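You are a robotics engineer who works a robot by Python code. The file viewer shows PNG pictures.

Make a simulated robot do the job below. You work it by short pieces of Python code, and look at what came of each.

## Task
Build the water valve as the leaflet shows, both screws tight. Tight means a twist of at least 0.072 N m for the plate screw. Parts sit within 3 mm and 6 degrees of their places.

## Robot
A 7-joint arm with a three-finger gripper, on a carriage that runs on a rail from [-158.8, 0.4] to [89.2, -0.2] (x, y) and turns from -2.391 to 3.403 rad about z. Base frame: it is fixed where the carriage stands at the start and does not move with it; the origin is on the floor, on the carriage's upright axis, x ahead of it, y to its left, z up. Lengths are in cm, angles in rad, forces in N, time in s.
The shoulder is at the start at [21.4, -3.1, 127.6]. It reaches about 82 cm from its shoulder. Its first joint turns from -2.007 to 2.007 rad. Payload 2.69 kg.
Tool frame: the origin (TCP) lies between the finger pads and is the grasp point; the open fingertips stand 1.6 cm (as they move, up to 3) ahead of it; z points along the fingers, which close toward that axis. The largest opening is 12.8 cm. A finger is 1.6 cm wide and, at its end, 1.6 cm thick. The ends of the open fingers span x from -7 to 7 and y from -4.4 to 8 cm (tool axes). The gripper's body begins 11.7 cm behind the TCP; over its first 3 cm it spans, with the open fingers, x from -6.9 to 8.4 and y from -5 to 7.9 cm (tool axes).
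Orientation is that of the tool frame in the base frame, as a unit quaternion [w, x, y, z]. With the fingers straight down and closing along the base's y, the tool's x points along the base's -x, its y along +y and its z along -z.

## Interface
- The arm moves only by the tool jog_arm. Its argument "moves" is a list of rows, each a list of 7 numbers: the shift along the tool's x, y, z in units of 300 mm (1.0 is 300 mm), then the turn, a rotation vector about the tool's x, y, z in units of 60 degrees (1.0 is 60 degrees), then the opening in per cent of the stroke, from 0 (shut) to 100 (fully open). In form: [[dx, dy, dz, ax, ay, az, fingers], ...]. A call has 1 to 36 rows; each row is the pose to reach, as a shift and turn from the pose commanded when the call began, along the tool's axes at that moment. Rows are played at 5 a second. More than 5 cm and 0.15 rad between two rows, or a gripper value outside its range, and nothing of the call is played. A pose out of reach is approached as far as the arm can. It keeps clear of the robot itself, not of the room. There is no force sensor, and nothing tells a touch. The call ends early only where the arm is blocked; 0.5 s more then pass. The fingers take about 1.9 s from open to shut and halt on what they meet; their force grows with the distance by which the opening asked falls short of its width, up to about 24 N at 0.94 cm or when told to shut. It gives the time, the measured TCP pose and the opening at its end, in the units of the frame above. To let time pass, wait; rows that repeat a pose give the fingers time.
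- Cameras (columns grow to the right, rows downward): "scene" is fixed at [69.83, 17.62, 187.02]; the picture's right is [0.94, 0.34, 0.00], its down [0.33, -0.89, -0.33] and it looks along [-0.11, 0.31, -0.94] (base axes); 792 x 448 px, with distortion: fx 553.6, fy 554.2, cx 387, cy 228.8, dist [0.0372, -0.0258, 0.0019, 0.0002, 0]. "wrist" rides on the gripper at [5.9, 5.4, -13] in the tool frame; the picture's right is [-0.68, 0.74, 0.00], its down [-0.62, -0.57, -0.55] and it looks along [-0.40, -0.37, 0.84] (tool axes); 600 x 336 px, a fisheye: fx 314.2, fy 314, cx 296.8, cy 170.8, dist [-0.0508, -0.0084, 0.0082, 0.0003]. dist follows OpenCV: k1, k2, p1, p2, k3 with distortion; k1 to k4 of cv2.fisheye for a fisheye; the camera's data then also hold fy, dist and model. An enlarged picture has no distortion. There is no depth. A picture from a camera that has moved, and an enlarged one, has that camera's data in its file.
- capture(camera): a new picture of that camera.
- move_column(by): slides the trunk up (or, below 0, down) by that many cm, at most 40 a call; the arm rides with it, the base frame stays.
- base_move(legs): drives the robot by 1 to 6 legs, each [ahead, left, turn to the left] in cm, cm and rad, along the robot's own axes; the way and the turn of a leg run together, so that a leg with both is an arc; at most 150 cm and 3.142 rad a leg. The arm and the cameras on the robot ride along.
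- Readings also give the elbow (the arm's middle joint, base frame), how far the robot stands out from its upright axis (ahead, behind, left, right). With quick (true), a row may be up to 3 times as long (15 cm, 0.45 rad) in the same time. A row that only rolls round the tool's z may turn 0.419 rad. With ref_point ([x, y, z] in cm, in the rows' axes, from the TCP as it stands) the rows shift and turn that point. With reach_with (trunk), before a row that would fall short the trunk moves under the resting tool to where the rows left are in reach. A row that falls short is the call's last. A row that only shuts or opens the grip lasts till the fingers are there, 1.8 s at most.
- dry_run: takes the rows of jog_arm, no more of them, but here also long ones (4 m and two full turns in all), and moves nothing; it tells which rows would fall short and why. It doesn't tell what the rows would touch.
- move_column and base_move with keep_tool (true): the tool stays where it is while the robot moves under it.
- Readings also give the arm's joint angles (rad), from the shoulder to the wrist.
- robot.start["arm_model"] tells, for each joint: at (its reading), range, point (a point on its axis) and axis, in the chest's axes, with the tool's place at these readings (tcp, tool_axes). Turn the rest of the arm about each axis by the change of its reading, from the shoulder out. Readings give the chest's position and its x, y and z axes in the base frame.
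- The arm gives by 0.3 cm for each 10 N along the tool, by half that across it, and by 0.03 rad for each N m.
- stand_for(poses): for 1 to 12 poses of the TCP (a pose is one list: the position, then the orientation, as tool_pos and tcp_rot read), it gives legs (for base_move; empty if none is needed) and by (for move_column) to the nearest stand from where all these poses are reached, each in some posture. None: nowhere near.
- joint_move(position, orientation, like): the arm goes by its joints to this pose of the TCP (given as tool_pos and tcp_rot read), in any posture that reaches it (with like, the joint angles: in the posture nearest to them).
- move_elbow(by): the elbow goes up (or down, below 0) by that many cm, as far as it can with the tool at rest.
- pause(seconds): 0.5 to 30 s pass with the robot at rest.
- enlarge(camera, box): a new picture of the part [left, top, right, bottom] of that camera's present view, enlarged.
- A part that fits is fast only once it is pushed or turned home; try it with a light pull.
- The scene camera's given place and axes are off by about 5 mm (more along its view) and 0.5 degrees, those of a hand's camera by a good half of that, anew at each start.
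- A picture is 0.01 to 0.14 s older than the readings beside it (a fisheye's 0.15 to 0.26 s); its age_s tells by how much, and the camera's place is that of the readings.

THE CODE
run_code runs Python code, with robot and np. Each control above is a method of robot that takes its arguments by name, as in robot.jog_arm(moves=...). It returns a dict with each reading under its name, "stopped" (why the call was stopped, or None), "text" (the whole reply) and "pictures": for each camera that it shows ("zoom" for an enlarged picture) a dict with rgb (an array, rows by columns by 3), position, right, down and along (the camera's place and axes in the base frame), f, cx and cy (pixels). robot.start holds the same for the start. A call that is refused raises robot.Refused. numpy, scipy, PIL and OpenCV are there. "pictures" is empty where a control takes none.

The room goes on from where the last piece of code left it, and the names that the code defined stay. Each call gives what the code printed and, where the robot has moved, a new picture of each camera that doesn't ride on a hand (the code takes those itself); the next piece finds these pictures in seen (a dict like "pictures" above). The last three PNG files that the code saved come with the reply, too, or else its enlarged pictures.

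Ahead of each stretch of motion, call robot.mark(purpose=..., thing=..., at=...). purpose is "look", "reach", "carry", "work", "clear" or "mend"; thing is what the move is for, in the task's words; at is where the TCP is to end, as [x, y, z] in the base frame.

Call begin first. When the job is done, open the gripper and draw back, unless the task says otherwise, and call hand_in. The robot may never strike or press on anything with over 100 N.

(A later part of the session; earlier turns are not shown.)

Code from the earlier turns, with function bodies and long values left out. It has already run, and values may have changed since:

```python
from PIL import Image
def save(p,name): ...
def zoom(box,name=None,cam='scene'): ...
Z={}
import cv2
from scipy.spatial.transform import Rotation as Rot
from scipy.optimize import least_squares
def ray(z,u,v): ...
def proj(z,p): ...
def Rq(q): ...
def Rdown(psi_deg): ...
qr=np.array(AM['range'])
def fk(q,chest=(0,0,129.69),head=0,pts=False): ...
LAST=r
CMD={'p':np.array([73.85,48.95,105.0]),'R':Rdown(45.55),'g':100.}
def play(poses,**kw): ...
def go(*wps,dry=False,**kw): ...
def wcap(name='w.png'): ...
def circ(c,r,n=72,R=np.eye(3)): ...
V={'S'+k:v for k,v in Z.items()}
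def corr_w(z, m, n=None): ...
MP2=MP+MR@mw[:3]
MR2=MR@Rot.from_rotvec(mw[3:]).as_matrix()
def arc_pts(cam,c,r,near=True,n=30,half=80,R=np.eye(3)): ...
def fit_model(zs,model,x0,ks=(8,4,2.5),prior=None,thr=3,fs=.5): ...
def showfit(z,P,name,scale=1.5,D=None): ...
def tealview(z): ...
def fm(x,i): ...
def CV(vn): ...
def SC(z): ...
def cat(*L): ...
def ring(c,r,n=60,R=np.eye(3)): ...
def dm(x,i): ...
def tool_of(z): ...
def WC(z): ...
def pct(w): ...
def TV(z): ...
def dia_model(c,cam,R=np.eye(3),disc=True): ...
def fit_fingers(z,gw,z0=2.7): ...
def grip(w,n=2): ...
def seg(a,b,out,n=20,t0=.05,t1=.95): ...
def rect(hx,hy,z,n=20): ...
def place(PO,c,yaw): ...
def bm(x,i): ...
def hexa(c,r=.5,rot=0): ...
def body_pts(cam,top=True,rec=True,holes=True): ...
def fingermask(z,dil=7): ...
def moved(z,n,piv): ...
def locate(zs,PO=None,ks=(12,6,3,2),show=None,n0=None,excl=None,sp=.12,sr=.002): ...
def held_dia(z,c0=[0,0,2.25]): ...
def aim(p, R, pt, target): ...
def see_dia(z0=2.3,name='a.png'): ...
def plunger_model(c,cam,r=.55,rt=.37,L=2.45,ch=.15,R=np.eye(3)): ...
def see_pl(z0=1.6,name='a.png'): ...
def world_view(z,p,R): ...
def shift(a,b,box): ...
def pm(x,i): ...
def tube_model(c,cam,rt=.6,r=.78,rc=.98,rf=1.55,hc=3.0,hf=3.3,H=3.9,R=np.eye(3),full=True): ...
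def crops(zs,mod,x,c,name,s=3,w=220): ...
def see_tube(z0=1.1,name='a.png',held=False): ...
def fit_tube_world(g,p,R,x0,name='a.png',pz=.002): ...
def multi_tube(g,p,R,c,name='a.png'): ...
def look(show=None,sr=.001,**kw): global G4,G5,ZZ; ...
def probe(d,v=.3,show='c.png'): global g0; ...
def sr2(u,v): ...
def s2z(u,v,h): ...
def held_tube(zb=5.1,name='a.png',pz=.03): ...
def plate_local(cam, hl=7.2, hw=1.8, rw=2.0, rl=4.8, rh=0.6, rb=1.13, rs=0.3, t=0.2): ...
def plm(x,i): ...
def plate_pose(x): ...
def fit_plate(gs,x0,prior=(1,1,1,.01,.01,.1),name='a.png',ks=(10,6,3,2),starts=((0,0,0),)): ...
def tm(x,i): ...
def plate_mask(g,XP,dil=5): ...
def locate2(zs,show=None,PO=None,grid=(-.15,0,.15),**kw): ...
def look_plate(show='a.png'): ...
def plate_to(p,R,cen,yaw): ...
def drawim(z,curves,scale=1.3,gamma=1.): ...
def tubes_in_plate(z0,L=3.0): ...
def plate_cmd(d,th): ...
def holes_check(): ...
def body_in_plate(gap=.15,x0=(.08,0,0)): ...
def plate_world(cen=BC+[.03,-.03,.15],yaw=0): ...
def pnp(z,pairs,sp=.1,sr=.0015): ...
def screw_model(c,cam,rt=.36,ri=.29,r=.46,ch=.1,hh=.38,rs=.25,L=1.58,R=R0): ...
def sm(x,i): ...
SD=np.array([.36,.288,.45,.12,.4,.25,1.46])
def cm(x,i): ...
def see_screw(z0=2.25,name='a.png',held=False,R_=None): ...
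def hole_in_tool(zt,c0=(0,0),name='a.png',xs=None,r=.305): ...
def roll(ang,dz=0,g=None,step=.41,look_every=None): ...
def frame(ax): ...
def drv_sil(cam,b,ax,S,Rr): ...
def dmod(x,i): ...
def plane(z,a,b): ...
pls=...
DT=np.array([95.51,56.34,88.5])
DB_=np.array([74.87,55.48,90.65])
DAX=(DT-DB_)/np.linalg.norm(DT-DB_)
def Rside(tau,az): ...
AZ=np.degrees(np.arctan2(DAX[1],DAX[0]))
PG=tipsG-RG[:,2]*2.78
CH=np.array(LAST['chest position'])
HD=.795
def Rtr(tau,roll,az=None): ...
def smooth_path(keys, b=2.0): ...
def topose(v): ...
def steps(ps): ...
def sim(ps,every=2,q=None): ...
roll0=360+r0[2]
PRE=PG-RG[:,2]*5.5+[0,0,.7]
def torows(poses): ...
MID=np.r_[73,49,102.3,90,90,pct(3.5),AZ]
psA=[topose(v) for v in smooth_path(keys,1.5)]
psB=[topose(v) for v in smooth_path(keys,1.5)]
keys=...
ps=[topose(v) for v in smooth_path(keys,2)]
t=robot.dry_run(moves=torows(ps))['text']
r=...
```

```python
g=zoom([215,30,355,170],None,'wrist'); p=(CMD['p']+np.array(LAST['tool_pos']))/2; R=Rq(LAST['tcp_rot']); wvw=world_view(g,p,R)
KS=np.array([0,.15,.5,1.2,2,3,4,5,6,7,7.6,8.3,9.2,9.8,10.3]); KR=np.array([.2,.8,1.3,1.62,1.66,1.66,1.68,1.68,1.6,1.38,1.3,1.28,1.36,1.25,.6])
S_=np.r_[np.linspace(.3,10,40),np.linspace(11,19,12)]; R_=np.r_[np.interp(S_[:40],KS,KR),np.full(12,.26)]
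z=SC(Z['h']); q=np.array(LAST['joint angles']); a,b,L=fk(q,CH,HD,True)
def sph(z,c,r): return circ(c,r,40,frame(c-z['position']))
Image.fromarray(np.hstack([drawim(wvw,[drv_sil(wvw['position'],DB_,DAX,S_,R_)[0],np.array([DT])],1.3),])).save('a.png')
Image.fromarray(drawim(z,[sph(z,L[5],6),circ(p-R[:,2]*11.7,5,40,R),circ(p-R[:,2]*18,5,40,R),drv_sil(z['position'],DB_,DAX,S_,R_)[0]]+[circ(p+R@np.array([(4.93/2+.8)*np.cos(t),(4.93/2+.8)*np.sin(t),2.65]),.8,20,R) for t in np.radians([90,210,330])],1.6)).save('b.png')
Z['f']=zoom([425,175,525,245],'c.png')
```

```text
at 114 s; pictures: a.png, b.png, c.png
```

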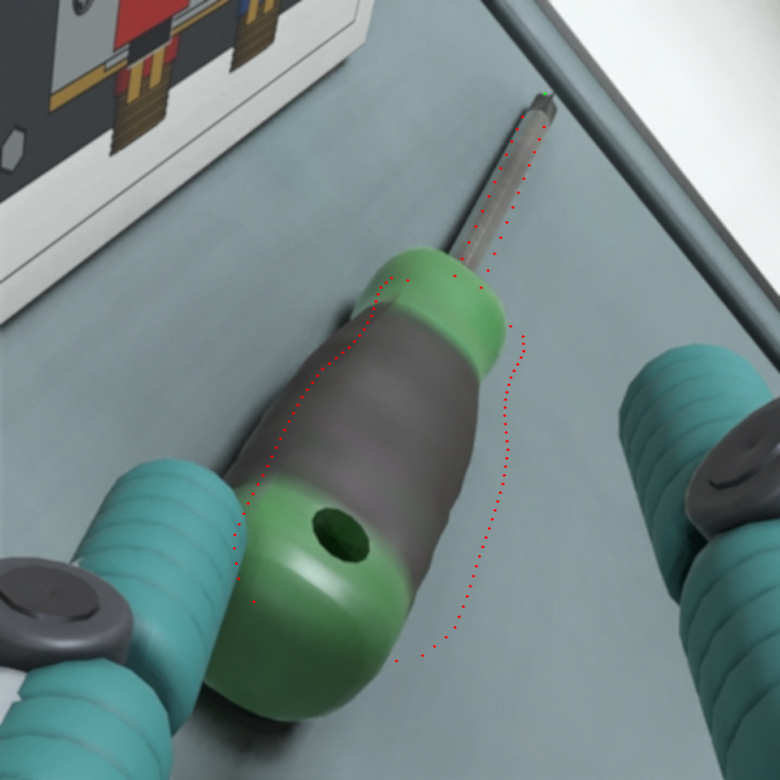

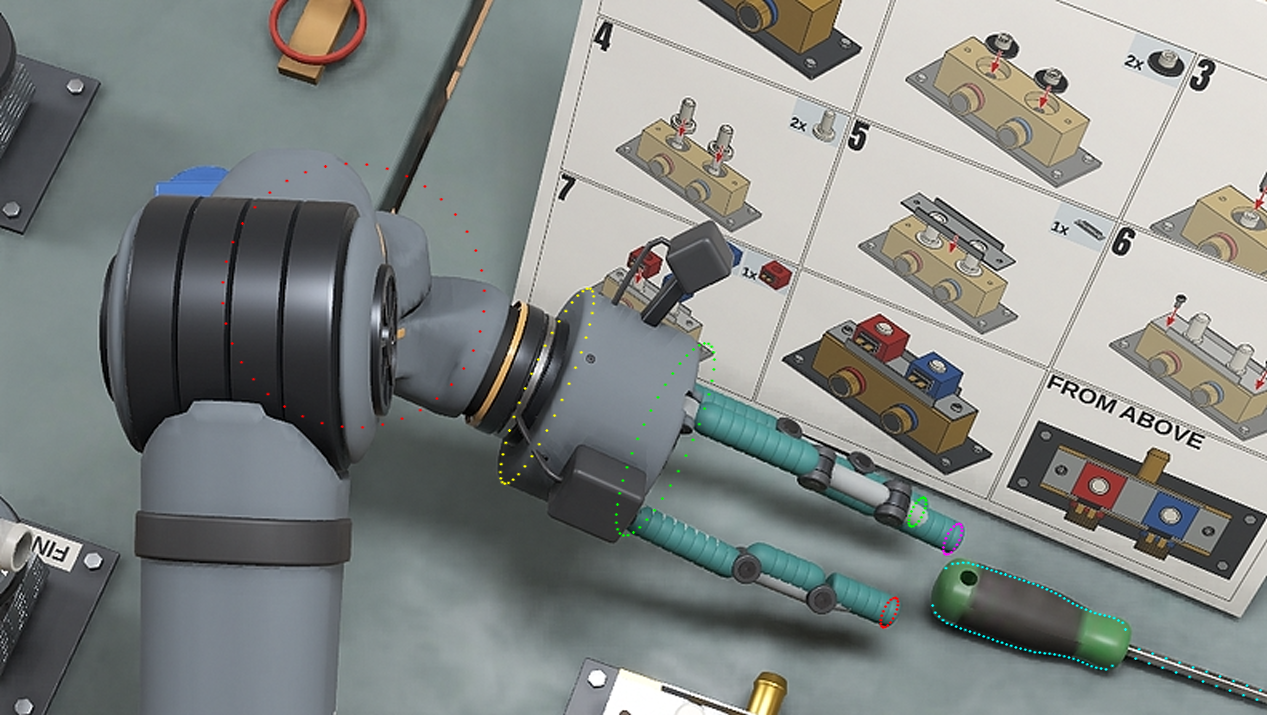

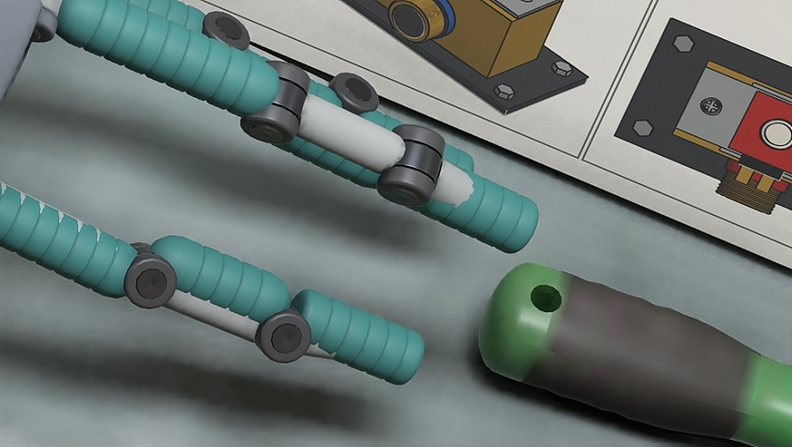

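```python
zs=[CV('Ssd'),wvw,CV('2b')]
# hand-picked outline points of the handle (pixels)
U=[np.array([(215,157),(270,176),(330,196),(400,225),(450,251),(165,312),(230,342),(300,366),(380,383)])/1.5,
   np.array([(410,600),(432,555),(455,505),(470,455),(478,405),(235,470),(265,420),(300,368),(335,333)])/1.3]
def hres(x):
    b=np.array([74.87,x[0],x[1]]); t=np.array([95.51,x[2],x[3]]); ax=(t-b)/np.linalg.norm(t-b); res=[]
    for z,uu in zip(zs,U):
        for u,v in uu:
            o,d=ray(z,u,v); n=np.cross(d,ax); dist=abs((b-o)@n)/np.linalg.norm(n)
            s=np.linalg.lstsq(np.c_[ax,-d],o-b,rcond=None)[0][0]
            res.append((dist-x[4]*np.interp(s,KS,KR))/.04)
    for n,c in pls[:3]+[plane(wvw,(462/1.3,262/1.3),(547/1.3,96/1.3))]:
        for s in (10.5,20): res.append((n@(b+ax*s)-c)/.05)
    return np.array(res)
s=least_squares(hres,[55.7,89.9,56.33,88.6,1.],loss='soft_l1'); x=s.x; print(x,s.fun.round(1))
DB_=np.array([74.87,x[0],x[1]]); DT=np.array([95.51,x[2],x[3]]); DAX=(DT-DB_)/np.linalg.norm(DT-DB_); print(DAX)
Image.fromarray(drawim(wvw,[drv_sil(wvw['position'],DB_,DAX,S_,R_)[0],np.array([DT])],1.3)).save('a.png')
Image.fromarray(drawim(zs[0],[drv_sil(zs[0]['position'],DB_,DAX,S_,R_)[0]],1.5)).save('b.png')
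```

```text
[55.859 89.839 56.286 88.642  1.005] [ 1.7  1.4  1.1  0.4  1.9 -1.2  2.3  2.   2.3 -2.5 -1.7 -1.3 -0.3  0.9 -3.6 -3.9 -2.4 -0.2 -0.1  0.2 -1.8  0.4 -2.2  0.6 -0.1  0.3]
[ 0.998  0.021 -0.058]
at 114 s; pictures: a.png, b.png
```

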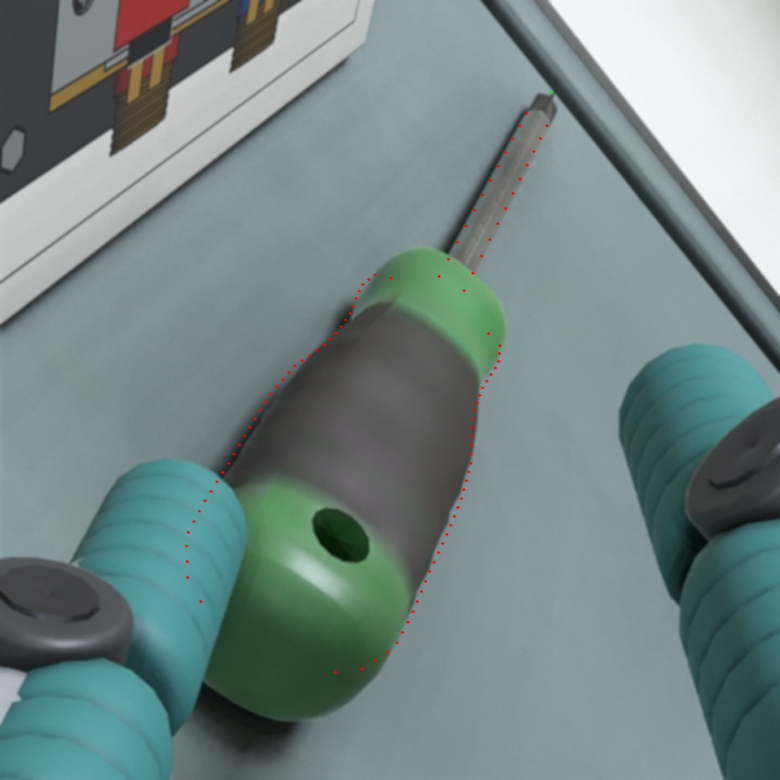

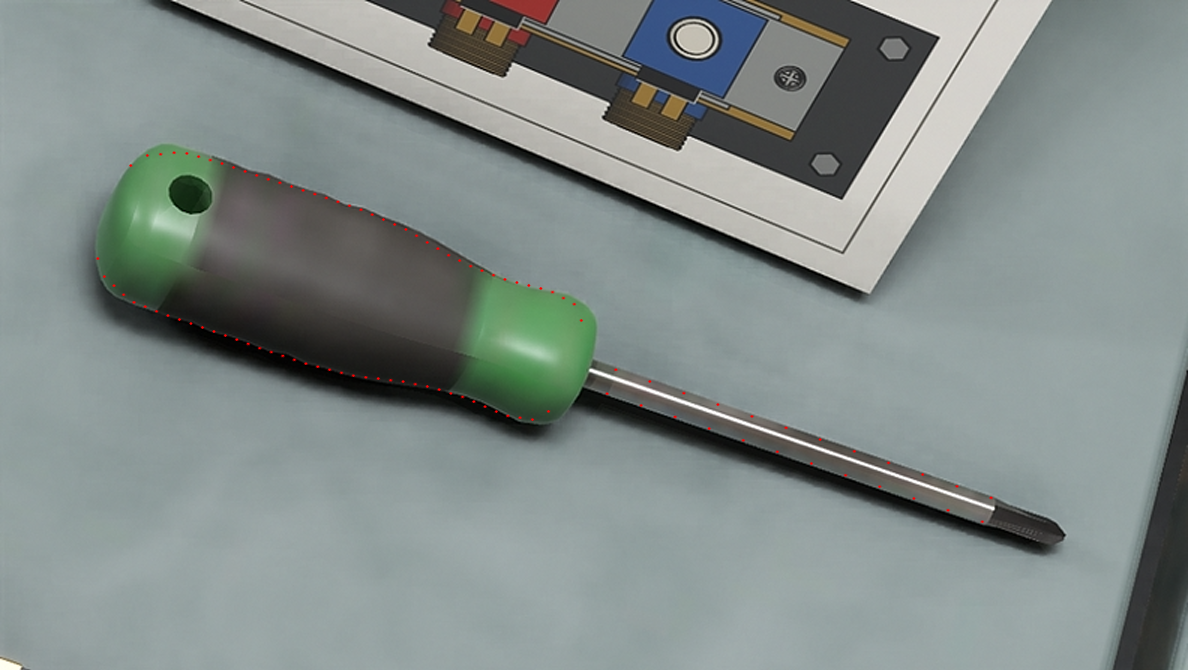

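```python
AZ=float(np.degrees(np.arctan2(DAX[1],DAX[0]))); TAU=13.8; RG=Rside(TAU,AZ)
def side_pose(s,gw,dz=0):
    t=DB_+DAX*s; t[2]=89.02+(gw/2+.8)/2*np.cos(np.radians(TAU))+dz
    return t-RG[:,2]*2.7+[0.05,-.04,.06]
robot.mark(purpose='reach',thing='screwdriver',at=[float(v) for v in side_pose(3.7,4.1)])
r=go(dict(p=side_pose(-.8,5.4,.9),R=RG,g=pct(5.4),v=1.5),dict(p=side_pose(3.7,5.4,.15),v=1.3),blend=1.5)
g=zoom([215,60,375,220],'a.png','wrist'); Z['f']=zoom([455,185,555,255],'c.png')
```

```text
t 115.6 pos [75.99 55.72 91.61] meas-cmd [-0.   -0.12  0.04] rot [ 0.005 -0.004  0.003] yaw -88.6 gw 5.39 q [-0.16 -0.8   1.25  1.57 -1.84  1.67 -2.39]
at 116 s; pictures: scene, a.png, c.png
```

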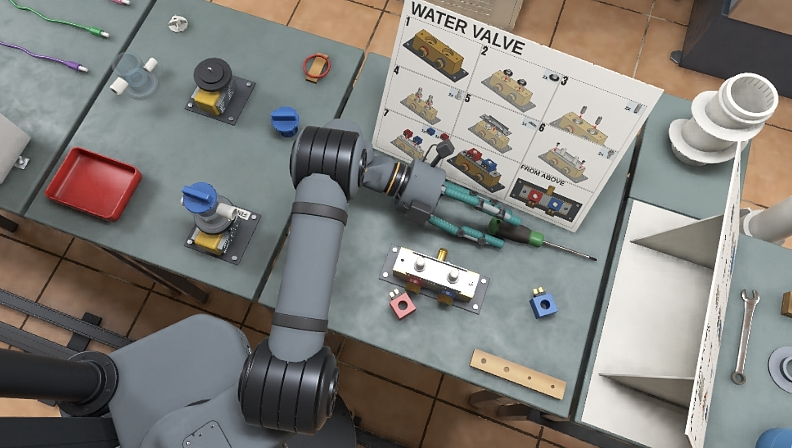

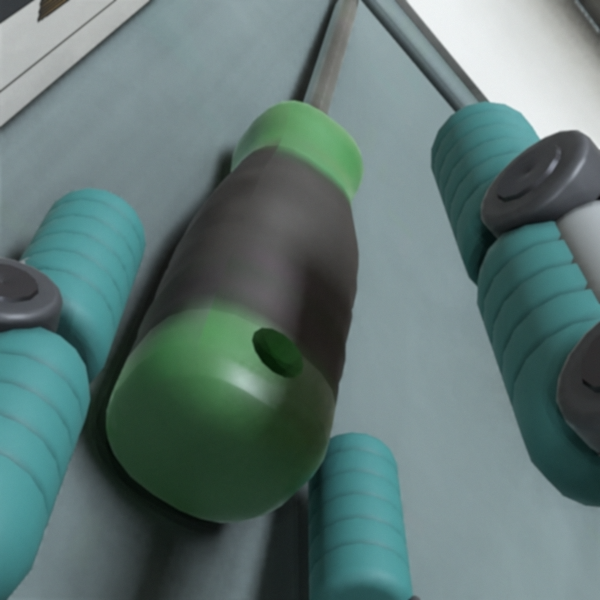

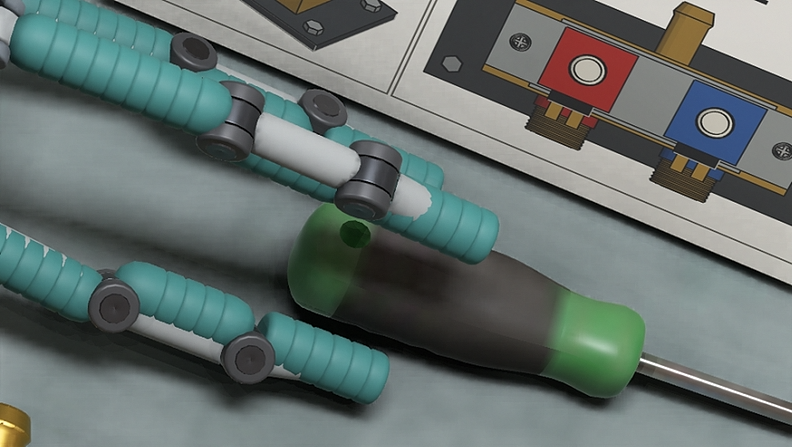

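```python
a=side_pose(3.7,4.1,0)+[0,.05,0]
r=play([(side_pose(3.7,4.8,.08)+[0,.05,0],RG,pct(4.6)),(a,RG,pct(3.9))]+[(a,RG,pct(2.9))]*2)
g=zoom([215,60,375,220],'a.png','wrist'); Z['f']=zoom([455,185,555,255],'c.png')
```

```text
t 121.7 pos [76.   55.85 91.12] meas-cmd [ 0.01 -0.04  0.01] rot [-0.     0.003  0.   ] yaw -88.8 gw 3.83 q [-0.17 -0.8   1.26  1.57 -1.84  1.67 -2.39]
at 122 s; pictures: scene, a.png, c.png
```

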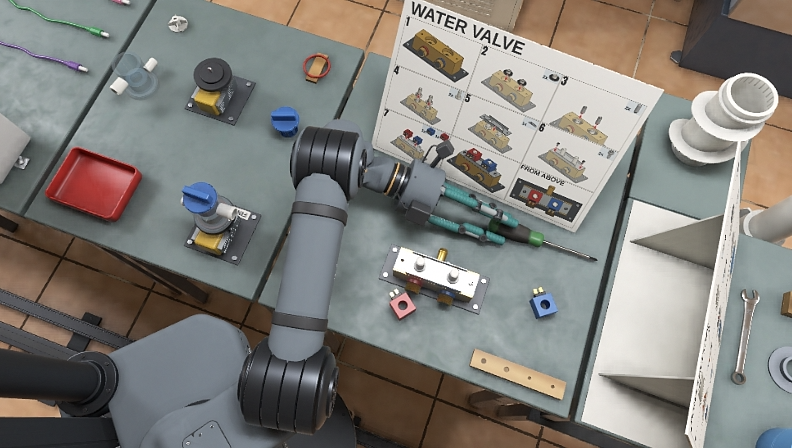

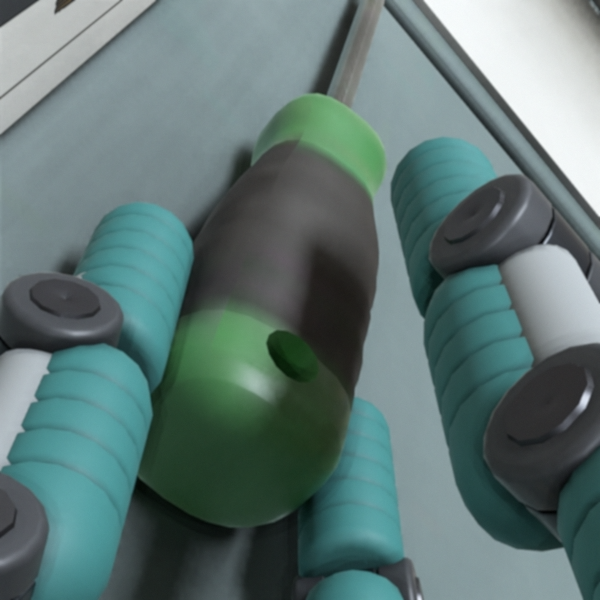

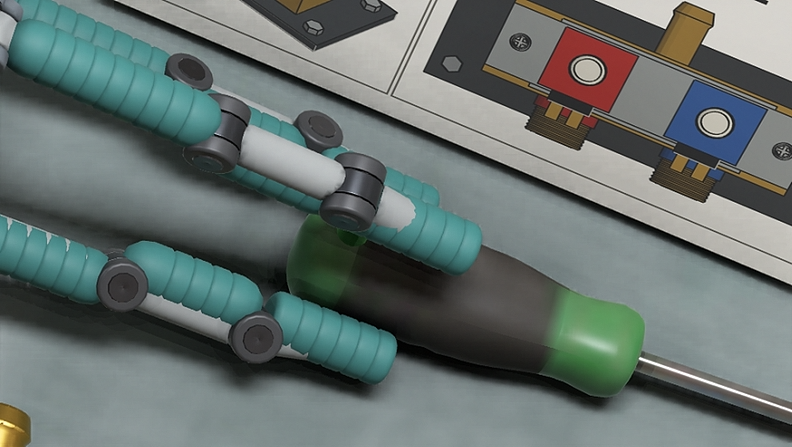

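```python
robot.mark(purpose='carry',thing='screwdriver',at=[75,42.8,113])
g0=g; gt0=zoom([270,10,370,110],None,'wrist')
r=go(dict(p=CMD['p']+[0,0,2.6],g=pct(2.8),v=1),blend=1)
g=zoom([215,60,375,220],'a.png','wrist'); gt=zoom([270,10,370,110],None,'wrist'); Z['f']=zoom([455,175,605,275],'c.png')
Image.fromarray(np.hstack([gt0['rgb'],gt['rgb']])).save('b.png')
```

```text
t 123.3 pos [76.03 55.96 93.58] meas-cmd [ 0.04  0.07 -0.13] rot [ 0.001  0.003 -0.002] yaw -88.9 gw 3.83 q [-0.13 -0.85  1.18  1.6  -1.83  1.68 -2.44]
at 124 s; pictures: scene, a.png, c.png, b.png
```

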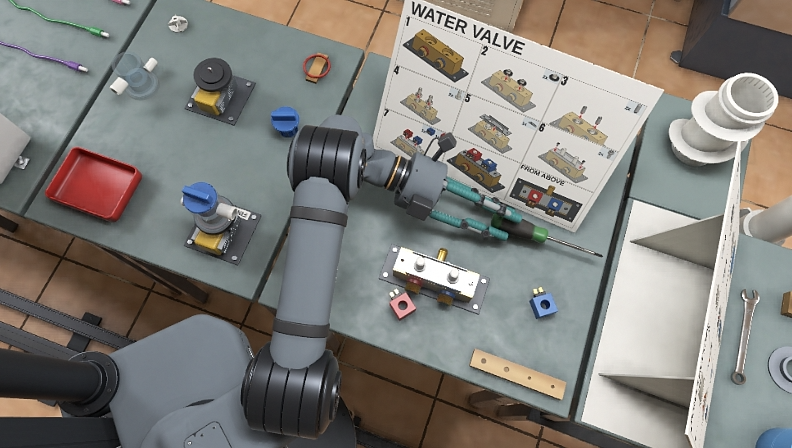

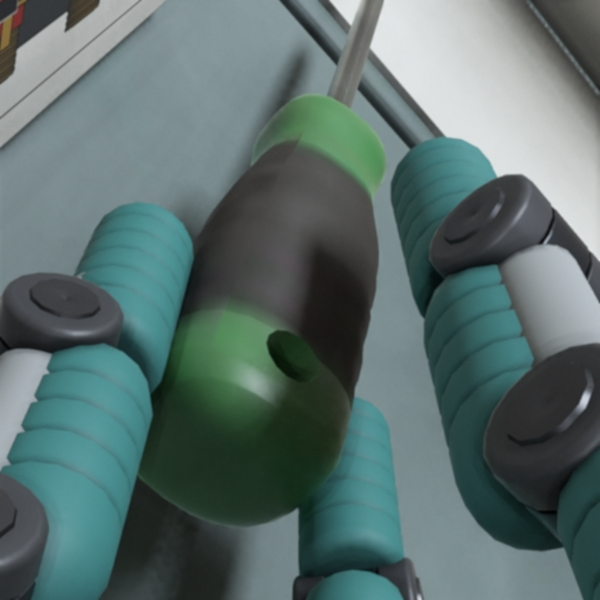

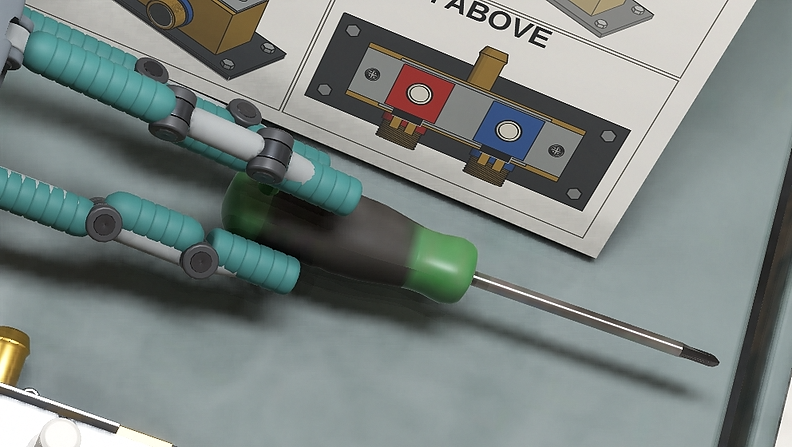

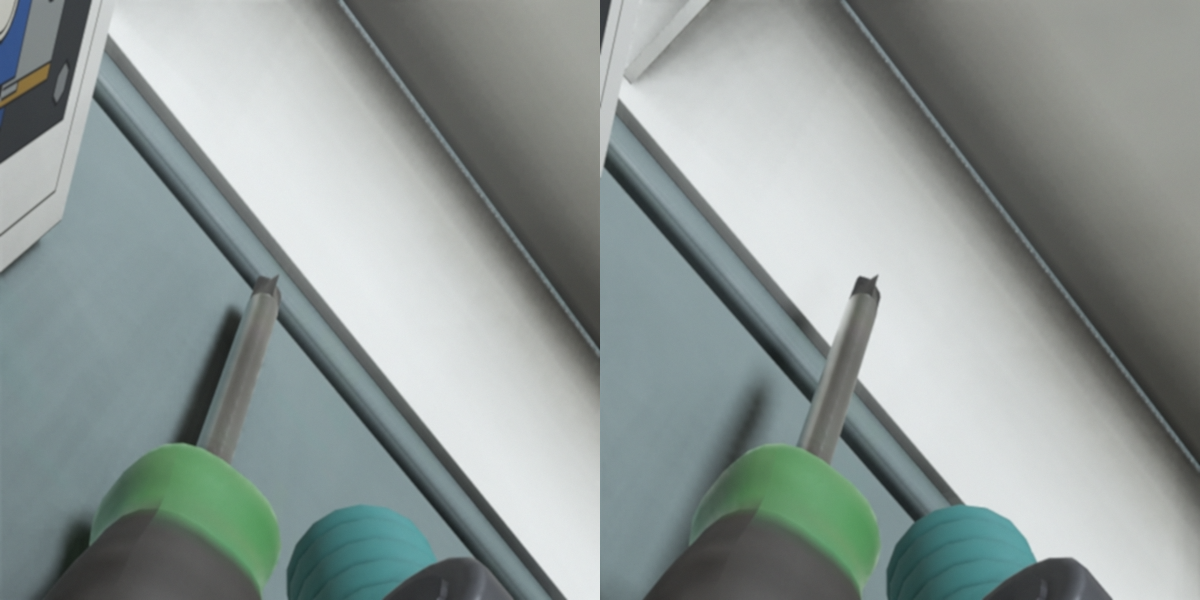

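```python
p=(CMD['p']+np.array(LAST['tool_pos']))/2; R=Rq(LAST['tcp_rot'])
gs=zoom([570,236,614,266],None); gw_=zoom([298,42,332,76],None,'wrist')
z=SC(Z['f']); w=world_view(gt,p,R)
pl_=[plane(z,(478,280),(718.5,362)),plane(w,(216,452),(265.5,298))]
ax=np.cross(pl_[0][0],pl_[1][0]); ax/=np.linalg.norm(ax); ax*=np.sign(ax[0])
o,d=ray(z,719,362.3); n,c=pl_[1]; T=o+d*(c-n@o)/(n@d); print('tip',T,'axis',ax)
TT=R.T@(T-p); TA=R.T@ax; print('in tool',TT,TA,'butt',TT-TA*20.7)
Image.fromarray(np.hstack([cv2.resize(gs['rgb'],(1063,600)),gw_['rgb']])).save('a.png')
tvv=TV(g); Image.fromarray(drawim(tvv,[drv_sil(MP2,TT-TA*20.7,TA,S_,R_)[0]],1.3)).save('b.png')
```

```text
tip [95.494 56.15  91.615] axis [ 1.     0.009 -0.029]
in tool [-0.148  2.731 19.398] [-0.01   0.213  0.977] butt [ 0.069 -1.681 -0.825]
at 126 s; pictures: a.png, b.png
```

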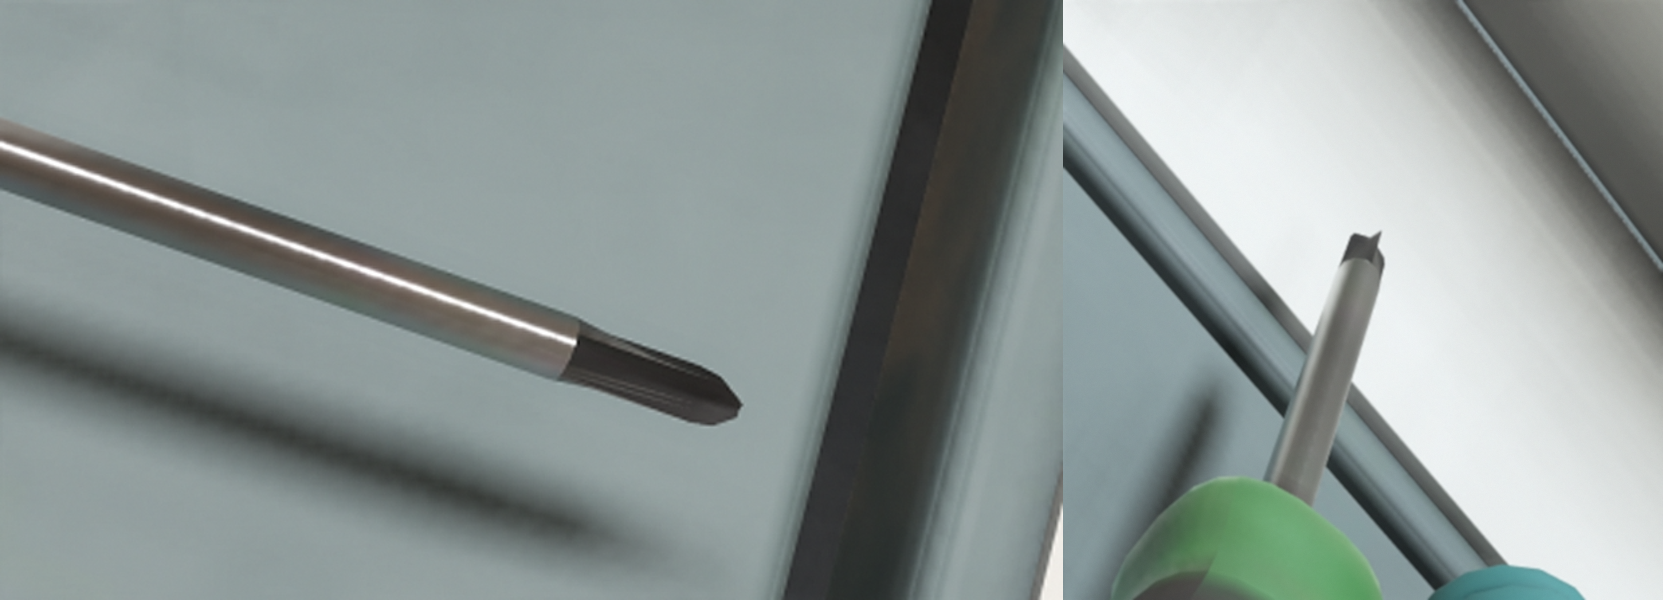

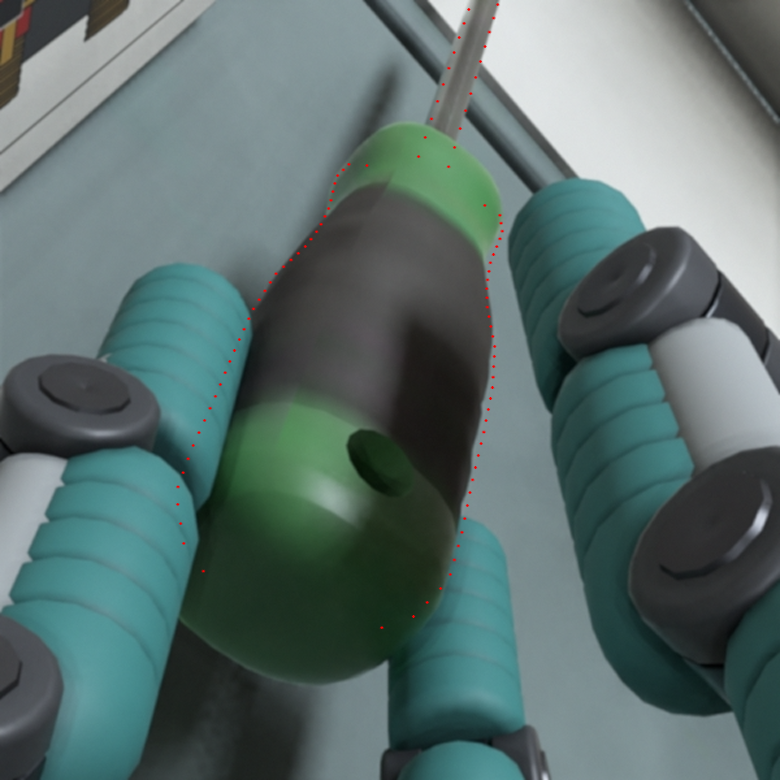

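```python
sc=robot.capture(camera='scene')['pictures']['scene']; save(sc,'sc.png')
w=wcap('w.png')
z=zoom([270,120,470,260],'z.png')
print(TT,TA,MP2,MR2,SD)
```

```text
[-0.148  2.731 19.398] [-0.01   0.213  0.977] [  5.918   5.299 -13.043] [[-0.675 -0.616 -0.406]
 [ 0.738 -0.565 -0.369]
 [-0.002 -0.549  0.836]] [0.36  0.288 0.45  0.12  0.4   0.25  1.46 ]
at 128 s; pictures: sc.png, w.png, z.png
```

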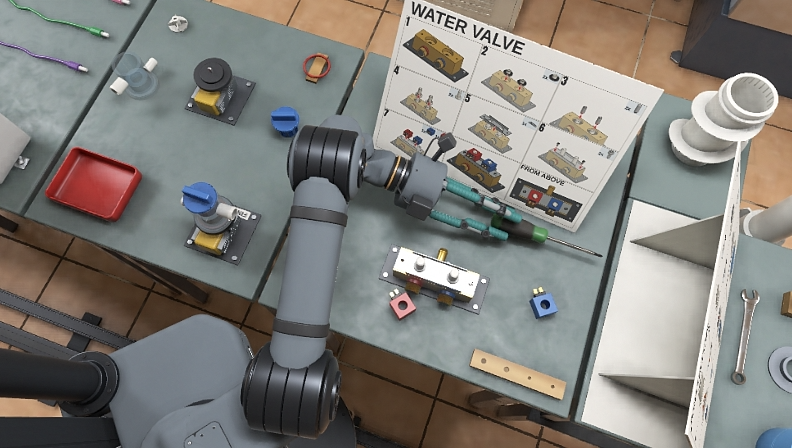

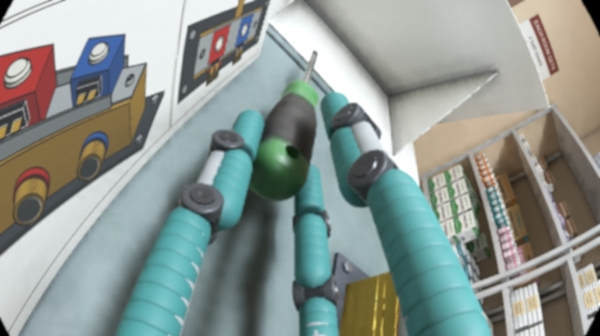

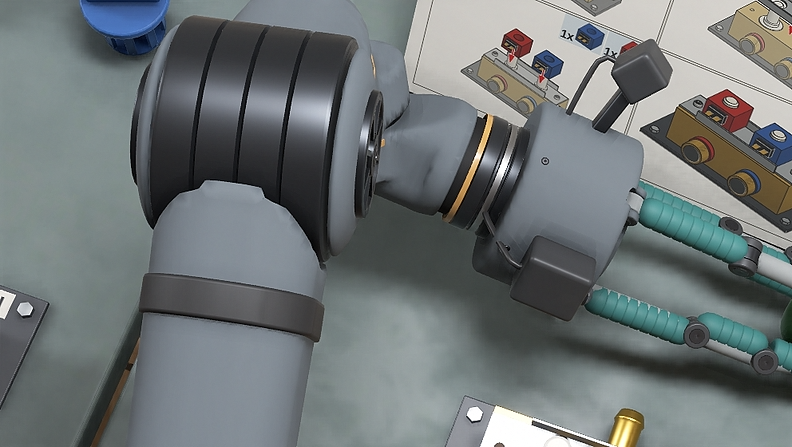

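```python
print(qr)
def rot_to(a):
    a=np.array(a,float)/np.linalg.norm(a); v=np.cross([0,0,1.],a); s=np.linalg.norm(v)
    return Rot.from_rotvec(v/max(s,1e-9)*np.arctan2(s,a[2])).as_matrix()
Rd=rot_to(TA)
D0=CMD['R']@Rd; print(D0)
tau0=np.degrees(np.arcsin(-D0[2,2])); az0=np.degrees(np.arctan2(D0[1,2],D0[0,2]))
r0=Rot.from_matrix(Rside(tau0,az0).T@D0).as_rotvec(degrees=True)[2]; print(tau0,az0,r0)
def dpose(tip,psi,g=None):
    R=Rdown(psi)@Rd.T; return (np.array(tip,float)-R@TT,R,CMD['g'] if g is None else g)
S2=np.array([70.23,45.75,90.05])
def tp(v): return (v[:3].copy(),Rtr(v[3],v[4],v[6])@Rd.T,float(v[5]))
PSI=25.
rollE=270-PSI
pE=dpose(S2+[0,0,7.5],PSI)[0]; pF=dpose(S2+[0,0,2.0],PSI)[0]
g=CMD['g']
keys=[(0,np.r_[CMD['p'],tau0,r0,g,az0]),(3,np.r_[75.3,54.8,101,4,12,g,az0]),(9,np.r_[74,51,110,28,80,g,0]),(13,np.r_[72,47,117,66,180,g,0]),(9,np.r_[pE,90,rollE,g,0]),(3,np.r_[pF,90,rollE,g,0])]
ps=[tp(v) for v in smooth_path(keys,2.0)]
print(len(ps),steps(ps), np.abs(ps[-1][1]-dpose(S2,PSI)[1]).max())
for i,(p,R,_) in enumerate(ps):
    if i%3==0: print(i,'tip',(p+R@TT).round(1))
sim(ps,3)
print(robot.dry_run(moves=torows(ps[:36]))['text'])
```

```text
[[-1.955  1.955]
 [-2.356  2.356]
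 [-0.314  2.705]
 [ 0.035  2.566]
 [-2.862  2.862]
 [-2.862  2.862]
 [-3.002  3.002]]
[[-0.01   0.026  1.   ]
 [ 1.     0.002  0.01 ]
 [-0.001  1.    -0.026]]
1.4942780981408161 0.5862119247932559 -0.08035603091284477
39 (np.float64(2.4685423246271068), 0.1436090357075595) 3.885780586188048e-16
0 tip [95.4 56.1 92.3]
3 tip [94.7 55.4 97.7]
6 tip [93.7 54.5 98.8]
9 tip [92.5 53.6 99.6]
12 tip [ 91.1  52.5 100.5]
15 tip [ 89.4  51.5 100.2]
18 tip [87.4 50.3 99.9]
21 tip [85.1 48.9 99.7]
24 tip [82.3 47.4 99.7]
27 tip [79.1 46.6 99. ]
30 tip [75.4 46.1 98.1]
33 tip [71.6 45.8 97.6]
36 tip [70.2 45.8 93.9]
0 [75.9 55.8 94.3] [-0.12 -0.86  1.17  1.62 -1.83  1.68 -2.42] 0.0 elbow [ 51.  44. 122.] wrist [ 49.  55. 101.] cam [ 64.  61. 103.]
3 [ 75.3  54.8 100.6] [-0.03 -0.99  0.93  1.77 -1.79  1.66 -2.28] 0.0 elbow [ 52.  40. 128.] wrist [ 49.  53. 109.] cam [ 64.  59. 111.]
6 [ 74.9  53.5 104. ] [ 0.11 -1.16  0.74  1.87 -1.72  1.57 -1.94] 0.0 elbow [ 53.  35. 133.] wrist [ 49.  50. 114.] cam [ 65.  54. 116.]
9 [ 74.4  52.3 107. ] [ 0.22 -1.29  0.59  1.91 -1.66  1.51 -1.61] 0.0 elbow [ 55.  31. 136.] wrist [ 50.  47. 119.] cam [ 67.  49. 120.]
12 [ 74.   51.  109.9] [ 0.29 -1.38  0.47  1.9  -1.6   1.5  -1.31] 0.0 elbow [ 56.  27. 138.] wrist [ 50.  45. 123.] cam [ 67.  44. 122.]
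15 [ 73.5  50.1 111.6] [ 0.34 -1.43  0.41  1.85 -1.52  1.51 -1.01] 0.0 elbow [ 57.  25. 139.] wrist [ 51.  44. 127.] cam [ 66.  41. 122.]
18 [ 73.1  49.2 113.2] [ 0.36 -1.43  0.36  1.76 -1.43  1.56 -0.76] 0.0 elbow [ 58.  24. 139.] wrist [ 51.  45. 130.] cam [ 65.  39. 122.]
21 [ 72.6  48.2 114.8] [ 0.36 -1.39  0.34  1.63 -1.33  1.66 -0.56] 0.0 elbow [ 58.  23. 140.] wrist [ 52.  45. 134.] cam [ 63.  39. 122.]
24 [ 72.2  47.3 116.5] [ 0.33 -1.29  0.33  1.46 -1.24  1.81 -0.42] 0.0 elbow [ 59.  24. 140.] wrist [ 54.  47. 138.] cam [ 61.  41. 124.]
27 [ 71.5  47.  117. ] [ 0.28 -1.15  0.36  1.28 -1.17  1.98 -0.28] 0.0 elbow [ 60.  25. 139.] wrist [ 57.  49. 141.] cam [ 59.  43. 125.]
30 [ 70.7  47.1 117. ] [ 0.22 -0.98  0.42  1.11 -1.11  2.16 -0.17] 0.0 elbow [ 61.  28. 139.] wrist [ 61.  51. 143.] cam [ 59.  47. 127.]
33 [ 69.9  47.1 117.1] [ 0.15 -0.77  0.48  0.95 -1.09  2.38 -0.08] 0.0 elbow [ 62.  30. 138.] wrist [ 66.  52. 144.] cam [ 60.  51. 128.]
36 [ 69.7  47.1 113.4] [ 0.29 -0.91  0.55  0.98 -0.92  2.25  0.15] 0.0 elbow [ 64.  30. 136.] wrist [ 67.  53. 141.] cam [ 61.  52. 125.]
38 [ 69.7  47.1 111.6] [ 0.35 -0.98  0.58  1.01 -0.86  2.16  0.23] 0.0 elbow [ 64.  30. 136.] wrist [ 67.  53. 139.] cam [ 61.  52. 123.]
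every row is in reach
at 130 s; pictures: scene
```

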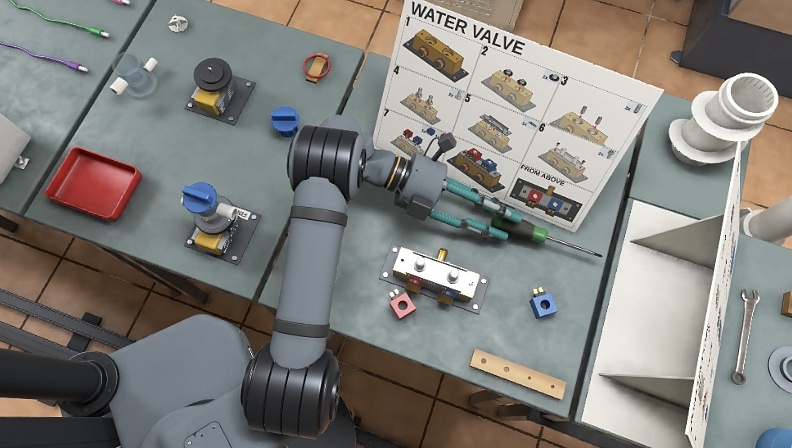

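```python
pE=dpose(S2+[0,0,7.5],PSI)[0]; pF=dpose(S2+[0,0,4.0],PSI)[0]
keys=[(0,np.r_[CMD['p'],tau0,r0,g,az0]),(2.5,np.r_[75.3,54.8,100.5,4,12,g,az0]),(8.5,np.r_[74,51,110,28,80,g,0]),(12.5,np.r_[72,47,117,66,180,g,0]),(8.5,np.r_[pE,90,rollE,g,0]),(2,np.r_[pF,90,rollE,g,0])]
ps=[tp(v) for v in smooth_path(keys,2.0)]
print(len(ps),steps(ps))
if steps(ps)[1]<0.15 and len(ps)<=36:
    robot.mark(purpose='carry',thing='screwdriver',at=[float(x) for x in pF])
    play(ps)
    w=wcap('w.png')
    uv=proj(TV(w),np.array([TT]))[0]; print(uv)
    zw=zoom([int(uv[0])-40,int(uv[1])-40,int(uv[0])+40,int(uv[1])+40],'zw.png','wrist')
    zs=zoom([390,215,510,285],'zs.png')
```

```text
36 (np.float64(2.6526250952118455), 0.14935224116671195)
t 137.6 pos [ 69.7   47.2  113.64] meas-cmd [0.04 0.1  0.05] rot [-0.001  0.     0.002] yaw 25.0 gw 3.83 q [ 0.27 -0.88  0.55  0.96 -0.94  2.27  0.13]  
[318.748  40.868]
at 138 s; pictures: scene, w.png, zw.png, zs.png
```

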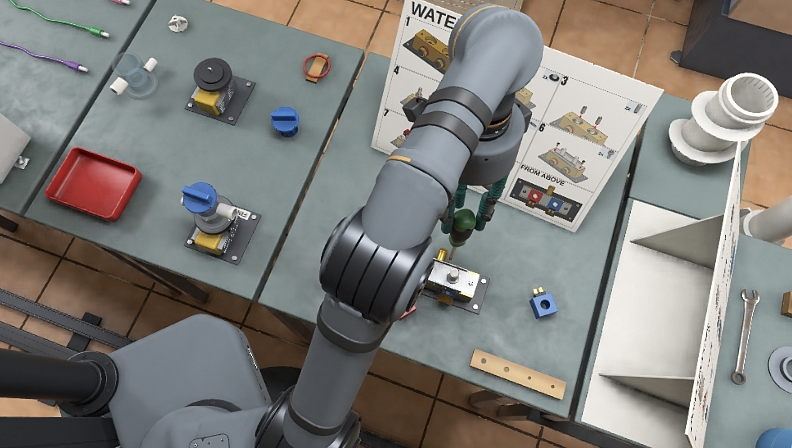

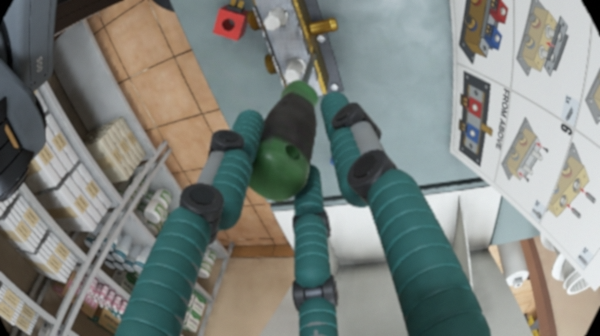

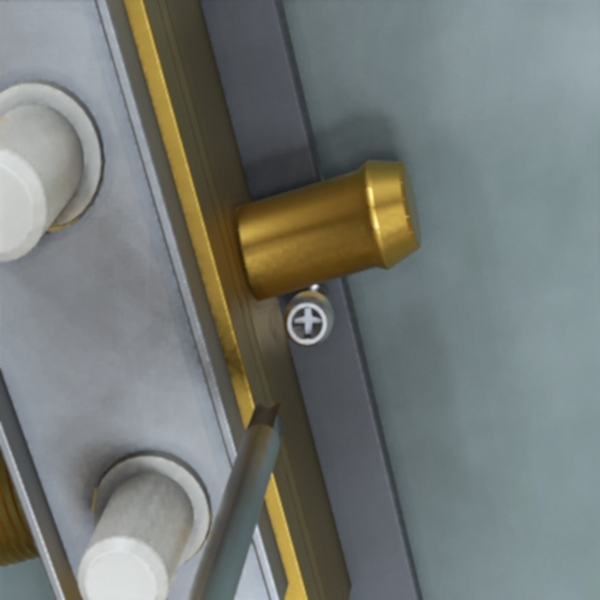

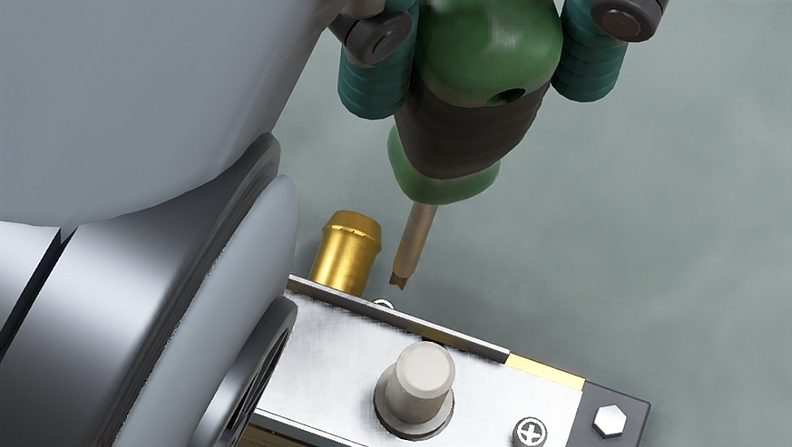

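```python
print(proj(TV(zw),np.array([TT])), zw['f'], zw['cx'], zw['cy'])
zw1=zoom([295,25,340,70],'zw.png','wrist')
zs1=zoom([430,245,475,270],'zs.png')
pm=np.array(LAST['tool_pos']); Rm=Rq(LAST['tcp_rot'])
print(proj(TV(zw1),np.array([TT])), proj(SC(zs1),np.array([pm+Rm@TT,S2])), proj(WC(zw1),np.array([S2])))
```

```text
[[283.764 391.427]] 1824.7 156.3 1146.0
[[293.649 321.731]] [[360.131 224.32 ]
 [317.089 326.601]] [[324.402 228.783]]
at 140 s; pictures: zw.png, zs.png
```

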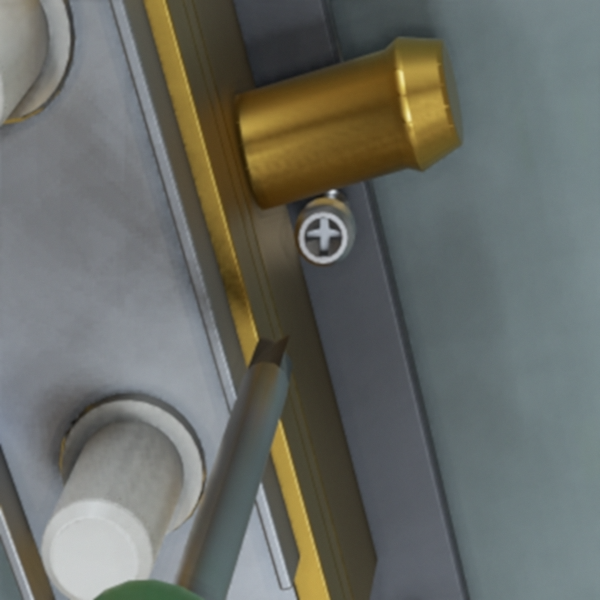

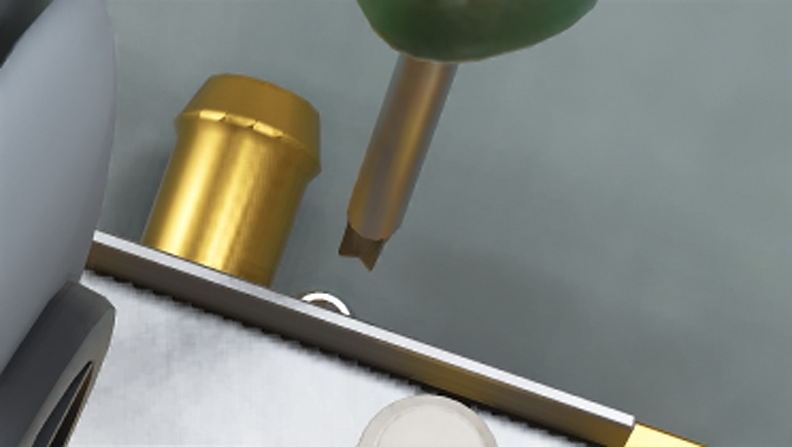

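```python
def up(z,box,k=6,gam=.6):
    im=z['rgb'][box[1]:box[3],box[0]:box[2]]
    im=cv2.resize(im,None,fx=k,fy=k,interpolation=cv2.INTER_CUBIC)
    return (255*(im/255.)**gam).astype(np.uint8)
a=up(zw1,(230,310,330,410),7,.5); b=up(zw1,(275,175,375,275),7,.9)
Image.fromarray(np.hstack([a,b])).save('a.png')
Image.fromarray(up(zs1,(310,190,430,290),8,.6)).save('b.png')
print(TV(zw1)['position'],TV(zw1)['along'],zw1['f'],zw1['cx'],zw1['cy'])
```

```text
[  5.918   5.299 -13.043] [-0.406 -0.369  0.836] 2238.2 137.3 1247.3
at 140 s; pictures: a.png, b.png
```

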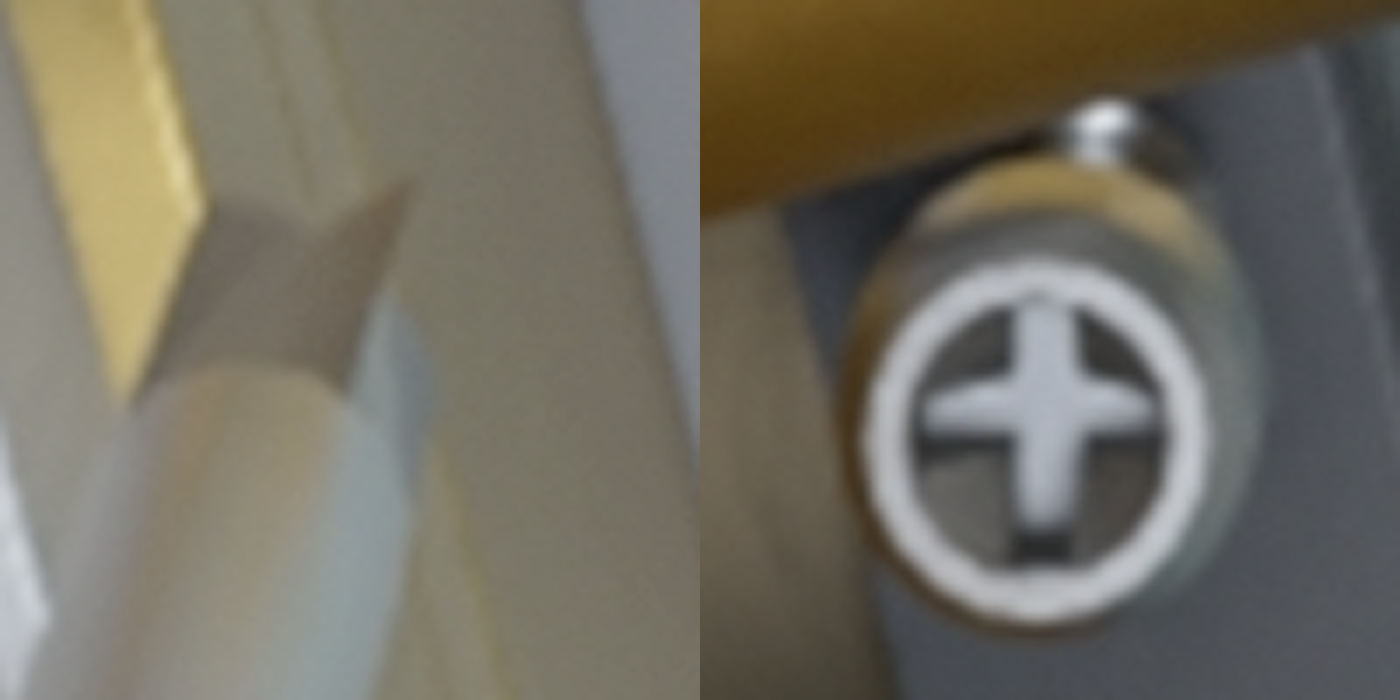

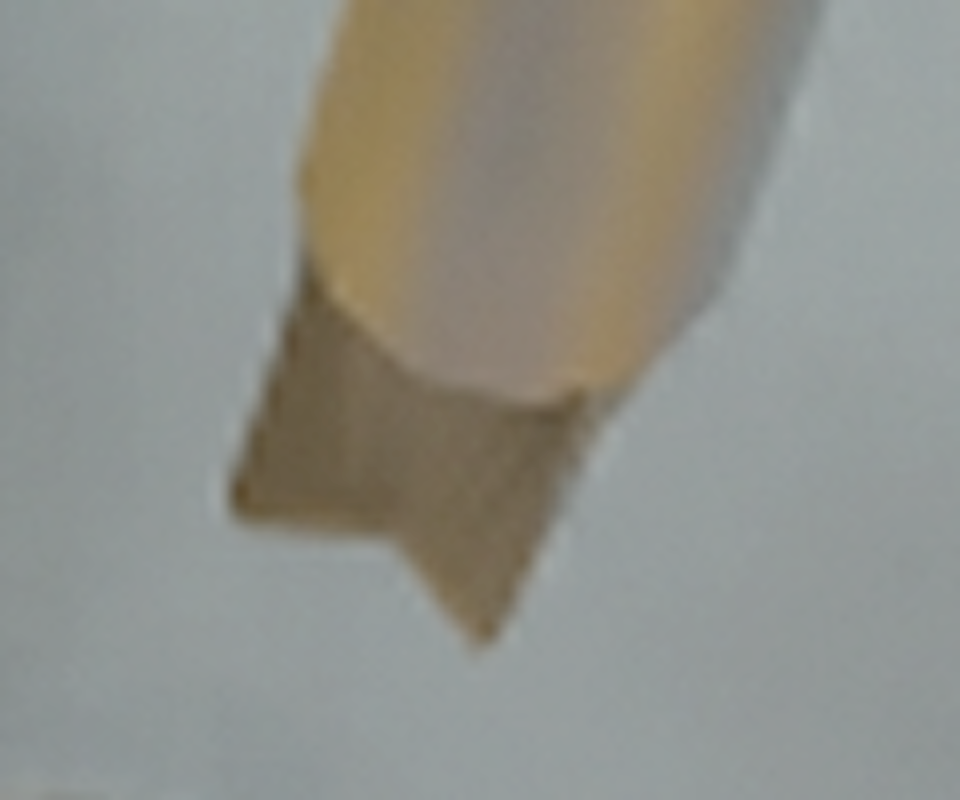

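```python
print(list(V.keys()))
c=[]
for k,v in list(globals().items()):
    if isinstance(v,dict) and 'rgb' in v and 'position' in v:
        try:
            uv=proj(v,np.array([DT]))[0]; d=np.linalg.norm(np.array(v['position'])-DT); H,W=v['rgb'].shape[:2]
            if 0<uv[0]<W and 0<uv[1]<H: c.append((k,round(v['f']/d,1),uv.round(0)))
        except Exception as e: pass
for k,v in V.items():
    uv=proj(v,np.array([DT]))[0]; d=np.linalg.norm(np.array(v['position'])-DT); H,W=v['rgb'].shape[:2]
    if 0<uv[0]<W and 0<uv[1]<H: c.append(('V:'+k,round(v['f']/d,1),uv.round(0)))
print(c)
import glob,os; print(sorted(glob.glob('*.png'),key=os.path.getmtime)[-25:])
```

```text
['Sbody', 'Sl', 'Spl', 'Sm', 'Ssd', 'Srack', 'Sred', 'Sblue', 'St2', 'Sf3', '0a', '0b', '0c', '1a', '1b', '1c', '2a', '2b', '3a', '3b', '3f', '3d', 'SdA']
[('S0', np.float64(5.1), array([590., 265.])), ('F', np.float64(8.1), array([316.,  34.])), ('wvw', np.float64(31.0), array([423.,  70.])), ('gt', np.float64(45.3), array([167., 364.])), ('gs', np.float64(76.2), array([386., 437.])), ('SS', np.float64(5.1), array([596., 260.])), ('gt0', np.float64(46.5), array([254., 293.])), ('gw_', np.float64(65.5), array([155., 357.])), ('w', np.float64(6.2), array([436., 182.])), ('sc', np.float64(5.1), array([590., 265.])), ('V:Ssd', np.float64(30.4), array([677., 388.])), ('V:Sblue', np.float64(30.4), array([677.,   2.])), ('V:0b', np.float64(7.2), array([357., 324.])), ('V:1c', np.float64(15.1), array([480., 491.])), ('V:2b', np.float64(15.8), array([323., 437.])), ('V:3b', np.float64(11.0), array([439., 581.]))]
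['leaf.png', 'parts.png', 't.png', 'c.png', 'sc.png', 'z.png', 'w.png', 'zw.png', 'zs.png', 'a.png', 'b.png']
at 140 s; pictures: none, as the robot has not moved
```

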